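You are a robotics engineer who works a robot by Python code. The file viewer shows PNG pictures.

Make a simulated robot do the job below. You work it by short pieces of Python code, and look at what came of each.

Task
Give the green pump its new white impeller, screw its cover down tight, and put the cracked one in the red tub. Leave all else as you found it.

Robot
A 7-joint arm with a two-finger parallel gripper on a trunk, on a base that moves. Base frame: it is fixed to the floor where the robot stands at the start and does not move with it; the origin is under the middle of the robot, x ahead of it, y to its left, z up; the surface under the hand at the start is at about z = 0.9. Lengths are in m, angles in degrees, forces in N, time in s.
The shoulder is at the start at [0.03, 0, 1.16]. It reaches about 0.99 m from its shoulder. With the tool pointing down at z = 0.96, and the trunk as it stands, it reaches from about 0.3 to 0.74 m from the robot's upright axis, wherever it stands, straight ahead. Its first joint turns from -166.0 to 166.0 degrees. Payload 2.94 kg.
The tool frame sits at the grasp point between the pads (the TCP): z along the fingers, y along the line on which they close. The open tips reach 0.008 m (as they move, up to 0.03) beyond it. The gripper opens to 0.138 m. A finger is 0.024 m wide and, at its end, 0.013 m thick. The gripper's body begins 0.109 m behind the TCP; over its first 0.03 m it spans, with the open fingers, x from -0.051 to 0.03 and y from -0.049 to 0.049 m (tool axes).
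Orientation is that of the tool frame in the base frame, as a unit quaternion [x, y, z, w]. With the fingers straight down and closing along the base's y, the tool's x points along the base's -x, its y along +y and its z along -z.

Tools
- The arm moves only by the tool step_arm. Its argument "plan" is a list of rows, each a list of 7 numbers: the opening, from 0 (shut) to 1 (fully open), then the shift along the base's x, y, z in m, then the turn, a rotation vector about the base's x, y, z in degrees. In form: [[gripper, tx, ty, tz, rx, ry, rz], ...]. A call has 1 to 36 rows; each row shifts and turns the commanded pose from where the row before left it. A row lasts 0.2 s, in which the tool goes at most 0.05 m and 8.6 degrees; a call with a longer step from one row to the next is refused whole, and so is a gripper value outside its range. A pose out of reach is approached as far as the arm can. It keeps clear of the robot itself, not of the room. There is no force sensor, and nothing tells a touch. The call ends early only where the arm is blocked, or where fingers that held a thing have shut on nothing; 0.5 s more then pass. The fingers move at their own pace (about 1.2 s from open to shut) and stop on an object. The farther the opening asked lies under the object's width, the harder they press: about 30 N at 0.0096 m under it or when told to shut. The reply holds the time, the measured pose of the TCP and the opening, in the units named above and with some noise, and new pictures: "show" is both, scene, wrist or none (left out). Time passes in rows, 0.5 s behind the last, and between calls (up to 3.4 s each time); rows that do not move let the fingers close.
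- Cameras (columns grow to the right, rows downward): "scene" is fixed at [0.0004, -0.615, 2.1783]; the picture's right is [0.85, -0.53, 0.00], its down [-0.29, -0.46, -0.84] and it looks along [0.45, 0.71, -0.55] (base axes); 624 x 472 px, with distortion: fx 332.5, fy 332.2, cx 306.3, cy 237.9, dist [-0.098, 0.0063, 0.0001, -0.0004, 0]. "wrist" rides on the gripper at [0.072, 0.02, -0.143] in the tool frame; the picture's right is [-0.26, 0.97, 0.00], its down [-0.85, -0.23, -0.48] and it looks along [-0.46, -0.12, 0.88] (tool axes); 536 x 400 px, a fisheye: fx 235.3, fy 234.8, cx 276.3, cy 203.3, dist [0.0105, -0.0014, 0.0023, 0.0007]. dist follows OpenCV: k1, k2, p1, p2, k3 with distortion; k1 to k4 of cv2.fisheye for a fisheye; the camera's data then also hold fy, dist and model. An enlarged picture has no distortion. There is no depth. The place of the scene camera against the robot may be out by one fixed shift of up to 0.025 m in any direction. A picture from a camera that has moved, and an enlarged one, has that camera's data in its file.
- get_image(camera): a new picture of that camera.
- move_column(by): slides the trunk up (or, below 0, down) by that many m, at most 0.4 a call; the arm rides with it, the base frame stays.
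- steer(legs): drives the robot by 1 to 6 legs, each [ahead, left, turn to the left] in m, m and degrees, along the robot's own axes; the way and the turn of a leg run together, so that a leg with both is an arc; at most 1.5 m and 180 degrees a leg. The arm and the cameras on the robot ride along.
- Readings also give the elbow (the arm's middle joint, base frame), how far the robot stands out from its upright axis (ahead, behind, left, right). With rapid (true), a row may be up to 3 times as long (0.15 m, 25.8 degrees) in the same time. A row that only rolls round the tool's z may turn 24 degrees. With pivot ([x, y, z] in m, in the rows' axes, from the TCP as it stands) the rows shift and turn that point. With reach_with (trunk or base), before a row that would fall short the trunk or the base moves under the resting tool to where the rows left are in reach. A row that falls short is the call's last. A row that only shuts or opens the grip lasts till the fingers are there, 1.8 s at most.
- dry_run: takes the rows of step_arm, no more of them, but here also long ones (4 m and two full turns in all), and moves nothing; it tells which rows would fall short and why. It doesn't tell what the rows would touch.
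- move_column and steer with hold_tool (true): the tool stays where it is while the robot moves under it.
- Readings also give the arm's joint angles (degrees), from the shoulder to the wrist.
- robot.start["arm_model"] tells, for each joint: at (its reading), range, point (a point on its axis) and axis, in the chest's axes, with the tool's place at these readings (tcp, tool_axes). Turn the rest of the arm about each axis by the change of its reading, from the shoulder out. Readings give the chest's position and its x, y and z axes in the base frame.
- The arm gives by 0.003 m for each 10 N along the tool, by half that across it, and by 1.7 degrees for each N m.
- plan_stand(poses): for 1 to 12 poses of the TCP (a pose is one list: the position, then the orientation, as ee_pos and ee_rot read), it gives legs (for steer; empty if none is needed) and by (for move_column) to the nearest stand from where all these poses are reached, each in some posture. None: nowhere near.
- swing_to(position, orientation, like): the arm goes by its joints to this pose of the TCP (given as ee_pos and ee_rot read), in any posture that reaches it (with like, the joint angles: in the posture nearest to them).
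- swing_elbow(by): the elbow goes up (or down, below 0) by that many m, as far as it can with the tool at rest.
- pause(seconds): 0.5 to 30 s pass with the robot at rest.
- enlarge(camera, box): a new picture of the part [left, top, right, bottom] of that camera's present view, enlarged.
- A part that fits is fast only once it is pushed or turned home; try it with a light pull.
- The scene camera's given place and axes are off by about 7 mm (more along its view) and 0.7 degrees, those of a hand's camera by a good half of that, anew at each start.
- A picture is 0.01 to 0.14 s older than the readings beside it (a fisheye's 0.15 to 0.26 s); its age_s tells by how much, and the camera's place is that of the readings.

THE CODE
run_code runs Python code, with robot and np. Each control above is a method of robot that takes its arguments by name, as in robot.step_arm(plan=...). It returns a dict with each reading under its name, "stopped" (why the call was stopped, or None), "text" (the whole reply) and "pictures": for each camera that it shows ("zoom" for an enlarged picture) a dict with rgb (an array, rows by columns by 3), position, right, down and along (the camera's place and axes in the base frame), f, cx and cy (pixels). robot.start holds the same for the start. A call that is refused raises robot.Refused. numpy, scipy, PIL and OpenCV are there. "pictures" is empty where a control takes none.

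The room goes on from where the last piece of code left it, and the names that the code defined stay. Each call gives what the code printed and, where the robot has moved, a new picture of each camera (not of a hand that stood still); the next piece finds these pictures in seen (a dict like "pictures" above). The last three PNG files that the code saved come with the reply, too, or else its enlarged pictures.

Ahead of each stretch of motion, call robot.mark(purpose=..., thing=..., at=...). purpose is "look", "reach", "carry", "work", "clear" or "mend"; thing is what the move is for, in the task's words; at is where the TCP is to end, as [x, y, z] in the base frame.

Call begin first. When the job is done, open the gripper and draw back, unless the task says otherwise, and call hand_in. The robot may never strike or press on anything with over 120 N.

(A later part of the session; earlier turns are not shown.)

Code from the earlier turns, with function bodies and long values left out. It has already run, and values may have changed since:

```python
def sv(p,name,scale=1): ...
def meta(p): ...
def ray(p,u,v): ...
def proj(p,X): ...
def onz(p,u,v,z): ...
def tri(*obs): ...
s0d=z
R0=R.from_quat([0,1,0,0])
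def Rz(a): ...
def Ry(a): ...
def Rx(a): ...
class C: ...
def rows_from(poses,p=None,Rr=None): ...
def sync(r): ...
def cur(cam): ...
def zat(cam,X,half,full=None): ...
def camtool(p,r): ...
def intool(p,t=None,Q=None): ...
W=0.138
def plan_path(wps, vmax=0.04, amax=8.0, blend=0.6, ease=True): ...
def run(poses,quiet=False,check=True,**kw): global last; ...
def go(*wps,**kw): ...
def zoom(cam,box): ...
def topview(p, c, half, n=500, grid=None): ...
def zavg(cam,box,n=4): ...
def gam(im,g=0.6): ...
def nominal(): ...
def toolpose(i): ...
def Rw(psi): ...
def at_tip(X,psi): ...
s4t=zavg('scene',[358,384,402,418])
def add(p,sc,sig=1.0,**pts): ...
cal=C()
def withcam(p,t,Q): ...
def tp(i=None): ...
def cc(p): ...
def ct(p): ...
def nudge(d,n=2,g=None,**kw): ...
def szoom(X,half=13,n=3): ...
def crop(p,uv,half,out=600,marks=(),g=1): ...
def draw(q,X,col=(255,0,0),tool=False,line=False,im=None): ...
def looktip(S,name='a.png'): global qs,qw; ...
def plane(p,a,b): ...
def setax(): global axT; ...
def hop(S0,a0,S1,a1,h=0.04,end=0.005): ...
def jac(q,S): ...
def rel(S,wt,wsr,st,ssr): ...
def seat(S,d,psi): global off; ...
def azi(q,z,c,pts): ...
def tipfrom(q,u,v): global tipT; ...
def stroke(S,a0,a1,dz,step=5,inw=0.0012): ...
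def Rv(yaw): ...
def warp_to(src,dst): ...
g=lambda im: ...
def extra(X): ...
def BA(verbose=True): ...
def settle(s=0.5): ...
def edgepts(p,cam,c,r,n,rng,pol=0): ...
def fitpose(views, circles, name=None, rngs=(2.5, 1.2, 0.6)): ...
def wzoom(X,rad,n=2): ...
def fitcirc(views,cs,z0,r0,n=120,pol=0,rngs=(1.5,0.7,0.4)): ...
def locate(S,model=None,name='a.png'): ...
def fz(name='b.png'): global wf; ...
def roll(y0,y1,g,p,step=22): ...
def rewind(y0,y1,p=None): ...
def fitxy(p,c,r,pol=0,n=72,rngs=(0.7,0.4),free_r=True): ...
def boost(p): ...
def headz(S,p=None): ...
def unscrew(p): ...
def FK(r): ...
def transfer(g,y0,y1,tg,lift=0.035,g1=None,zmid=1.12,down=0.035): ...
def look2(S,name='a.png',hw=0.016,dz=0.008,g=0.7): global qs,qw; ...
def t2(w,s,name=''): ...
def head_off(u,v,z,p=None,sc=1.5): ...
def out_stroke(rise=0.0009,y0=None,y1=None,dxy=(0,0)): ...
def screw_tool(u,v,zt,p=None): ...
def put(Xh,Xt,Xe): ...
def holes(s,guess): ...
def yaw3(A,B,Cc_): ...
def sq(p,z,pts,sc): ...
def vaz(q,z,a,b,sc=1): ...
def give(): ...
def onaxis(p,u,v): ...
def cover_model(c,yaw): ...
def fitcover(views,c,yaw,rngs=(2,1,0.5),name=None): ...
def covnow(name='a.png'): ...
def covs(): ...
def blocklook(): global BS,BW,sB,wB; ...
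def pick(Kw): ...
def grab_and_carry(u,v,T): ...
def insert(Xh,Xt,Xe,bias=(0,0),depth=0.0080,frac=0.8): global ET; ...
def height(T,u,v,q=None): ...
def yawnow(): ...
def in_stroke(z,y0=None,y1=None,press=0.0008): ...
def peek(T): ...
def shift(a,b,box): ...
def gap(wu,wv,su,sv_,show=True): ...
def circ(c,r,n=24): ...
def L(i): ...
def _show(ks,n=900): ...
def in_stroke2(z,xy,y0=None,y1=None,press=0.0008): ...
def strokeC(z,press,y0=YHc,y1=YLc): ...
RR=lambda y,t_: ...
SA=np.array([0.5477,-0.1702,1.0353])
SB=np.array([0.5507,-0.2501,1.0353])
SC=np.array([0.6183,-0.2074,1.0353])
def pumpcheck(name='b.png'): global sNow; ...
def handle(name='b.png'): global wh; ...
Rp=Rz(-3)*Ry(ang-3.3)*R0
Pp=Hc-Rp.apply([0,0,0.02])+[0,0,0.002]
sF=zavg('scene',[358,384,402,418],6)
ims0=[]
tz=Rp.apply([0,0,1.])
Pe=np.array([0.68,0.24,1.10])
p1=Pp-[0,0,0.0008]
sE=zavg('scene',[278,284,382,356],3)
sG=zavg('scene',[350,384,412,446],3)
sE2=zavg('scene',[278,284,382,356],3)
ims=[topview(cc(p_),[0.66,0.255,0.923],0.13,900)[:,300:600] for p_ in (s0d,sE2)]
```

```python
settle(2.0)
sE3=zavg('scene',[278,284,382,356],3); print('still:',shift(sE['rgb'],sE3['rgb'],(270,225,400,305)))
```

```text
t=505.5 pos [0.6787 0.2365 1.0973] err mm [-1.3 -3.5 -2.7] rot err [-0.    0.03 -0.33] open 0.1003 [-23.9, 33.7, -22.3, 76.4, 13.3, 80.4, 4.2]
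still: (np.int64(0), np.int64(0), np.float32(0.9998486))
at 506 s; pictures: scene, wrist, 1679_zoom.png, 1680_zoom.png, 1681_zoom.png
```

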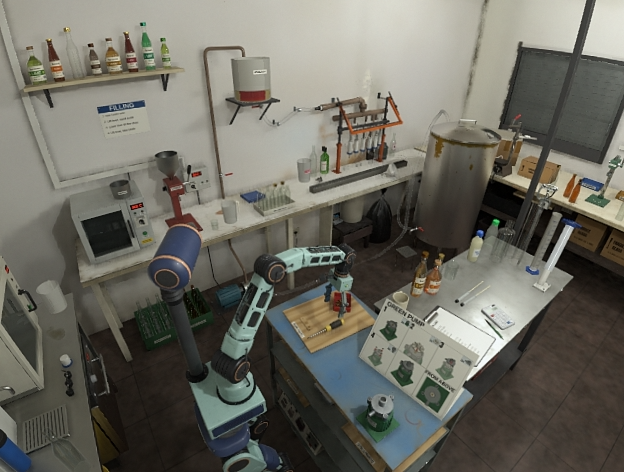

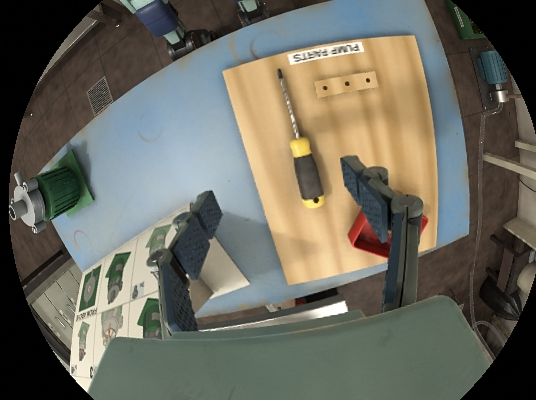

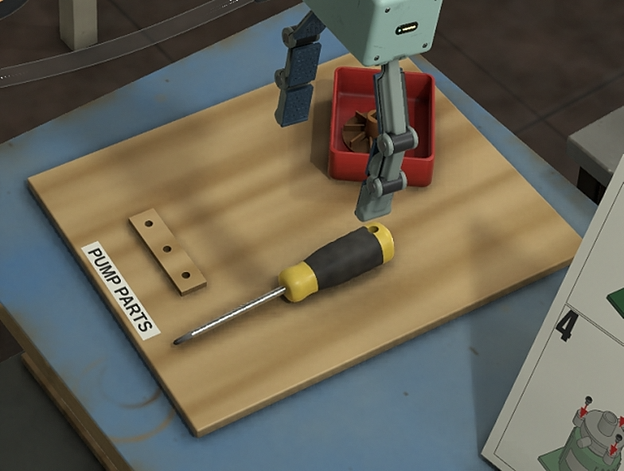

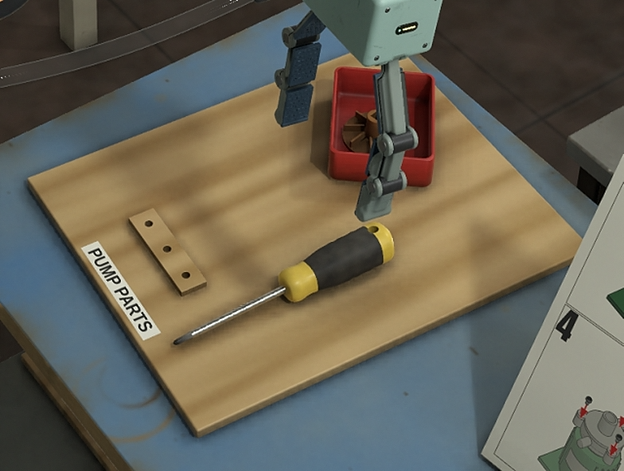

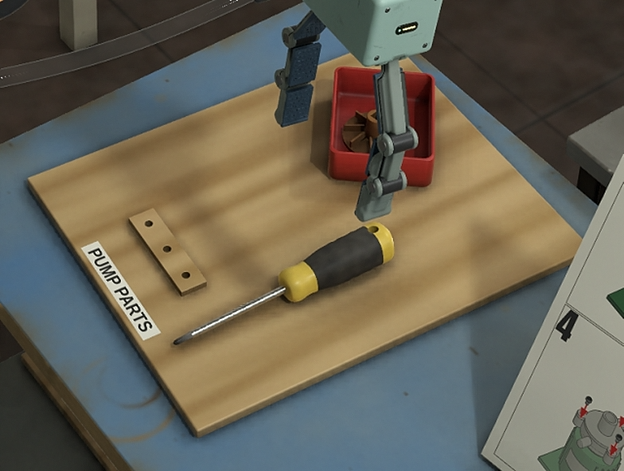

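Request:
hand_in()

```text
Handed in.
```

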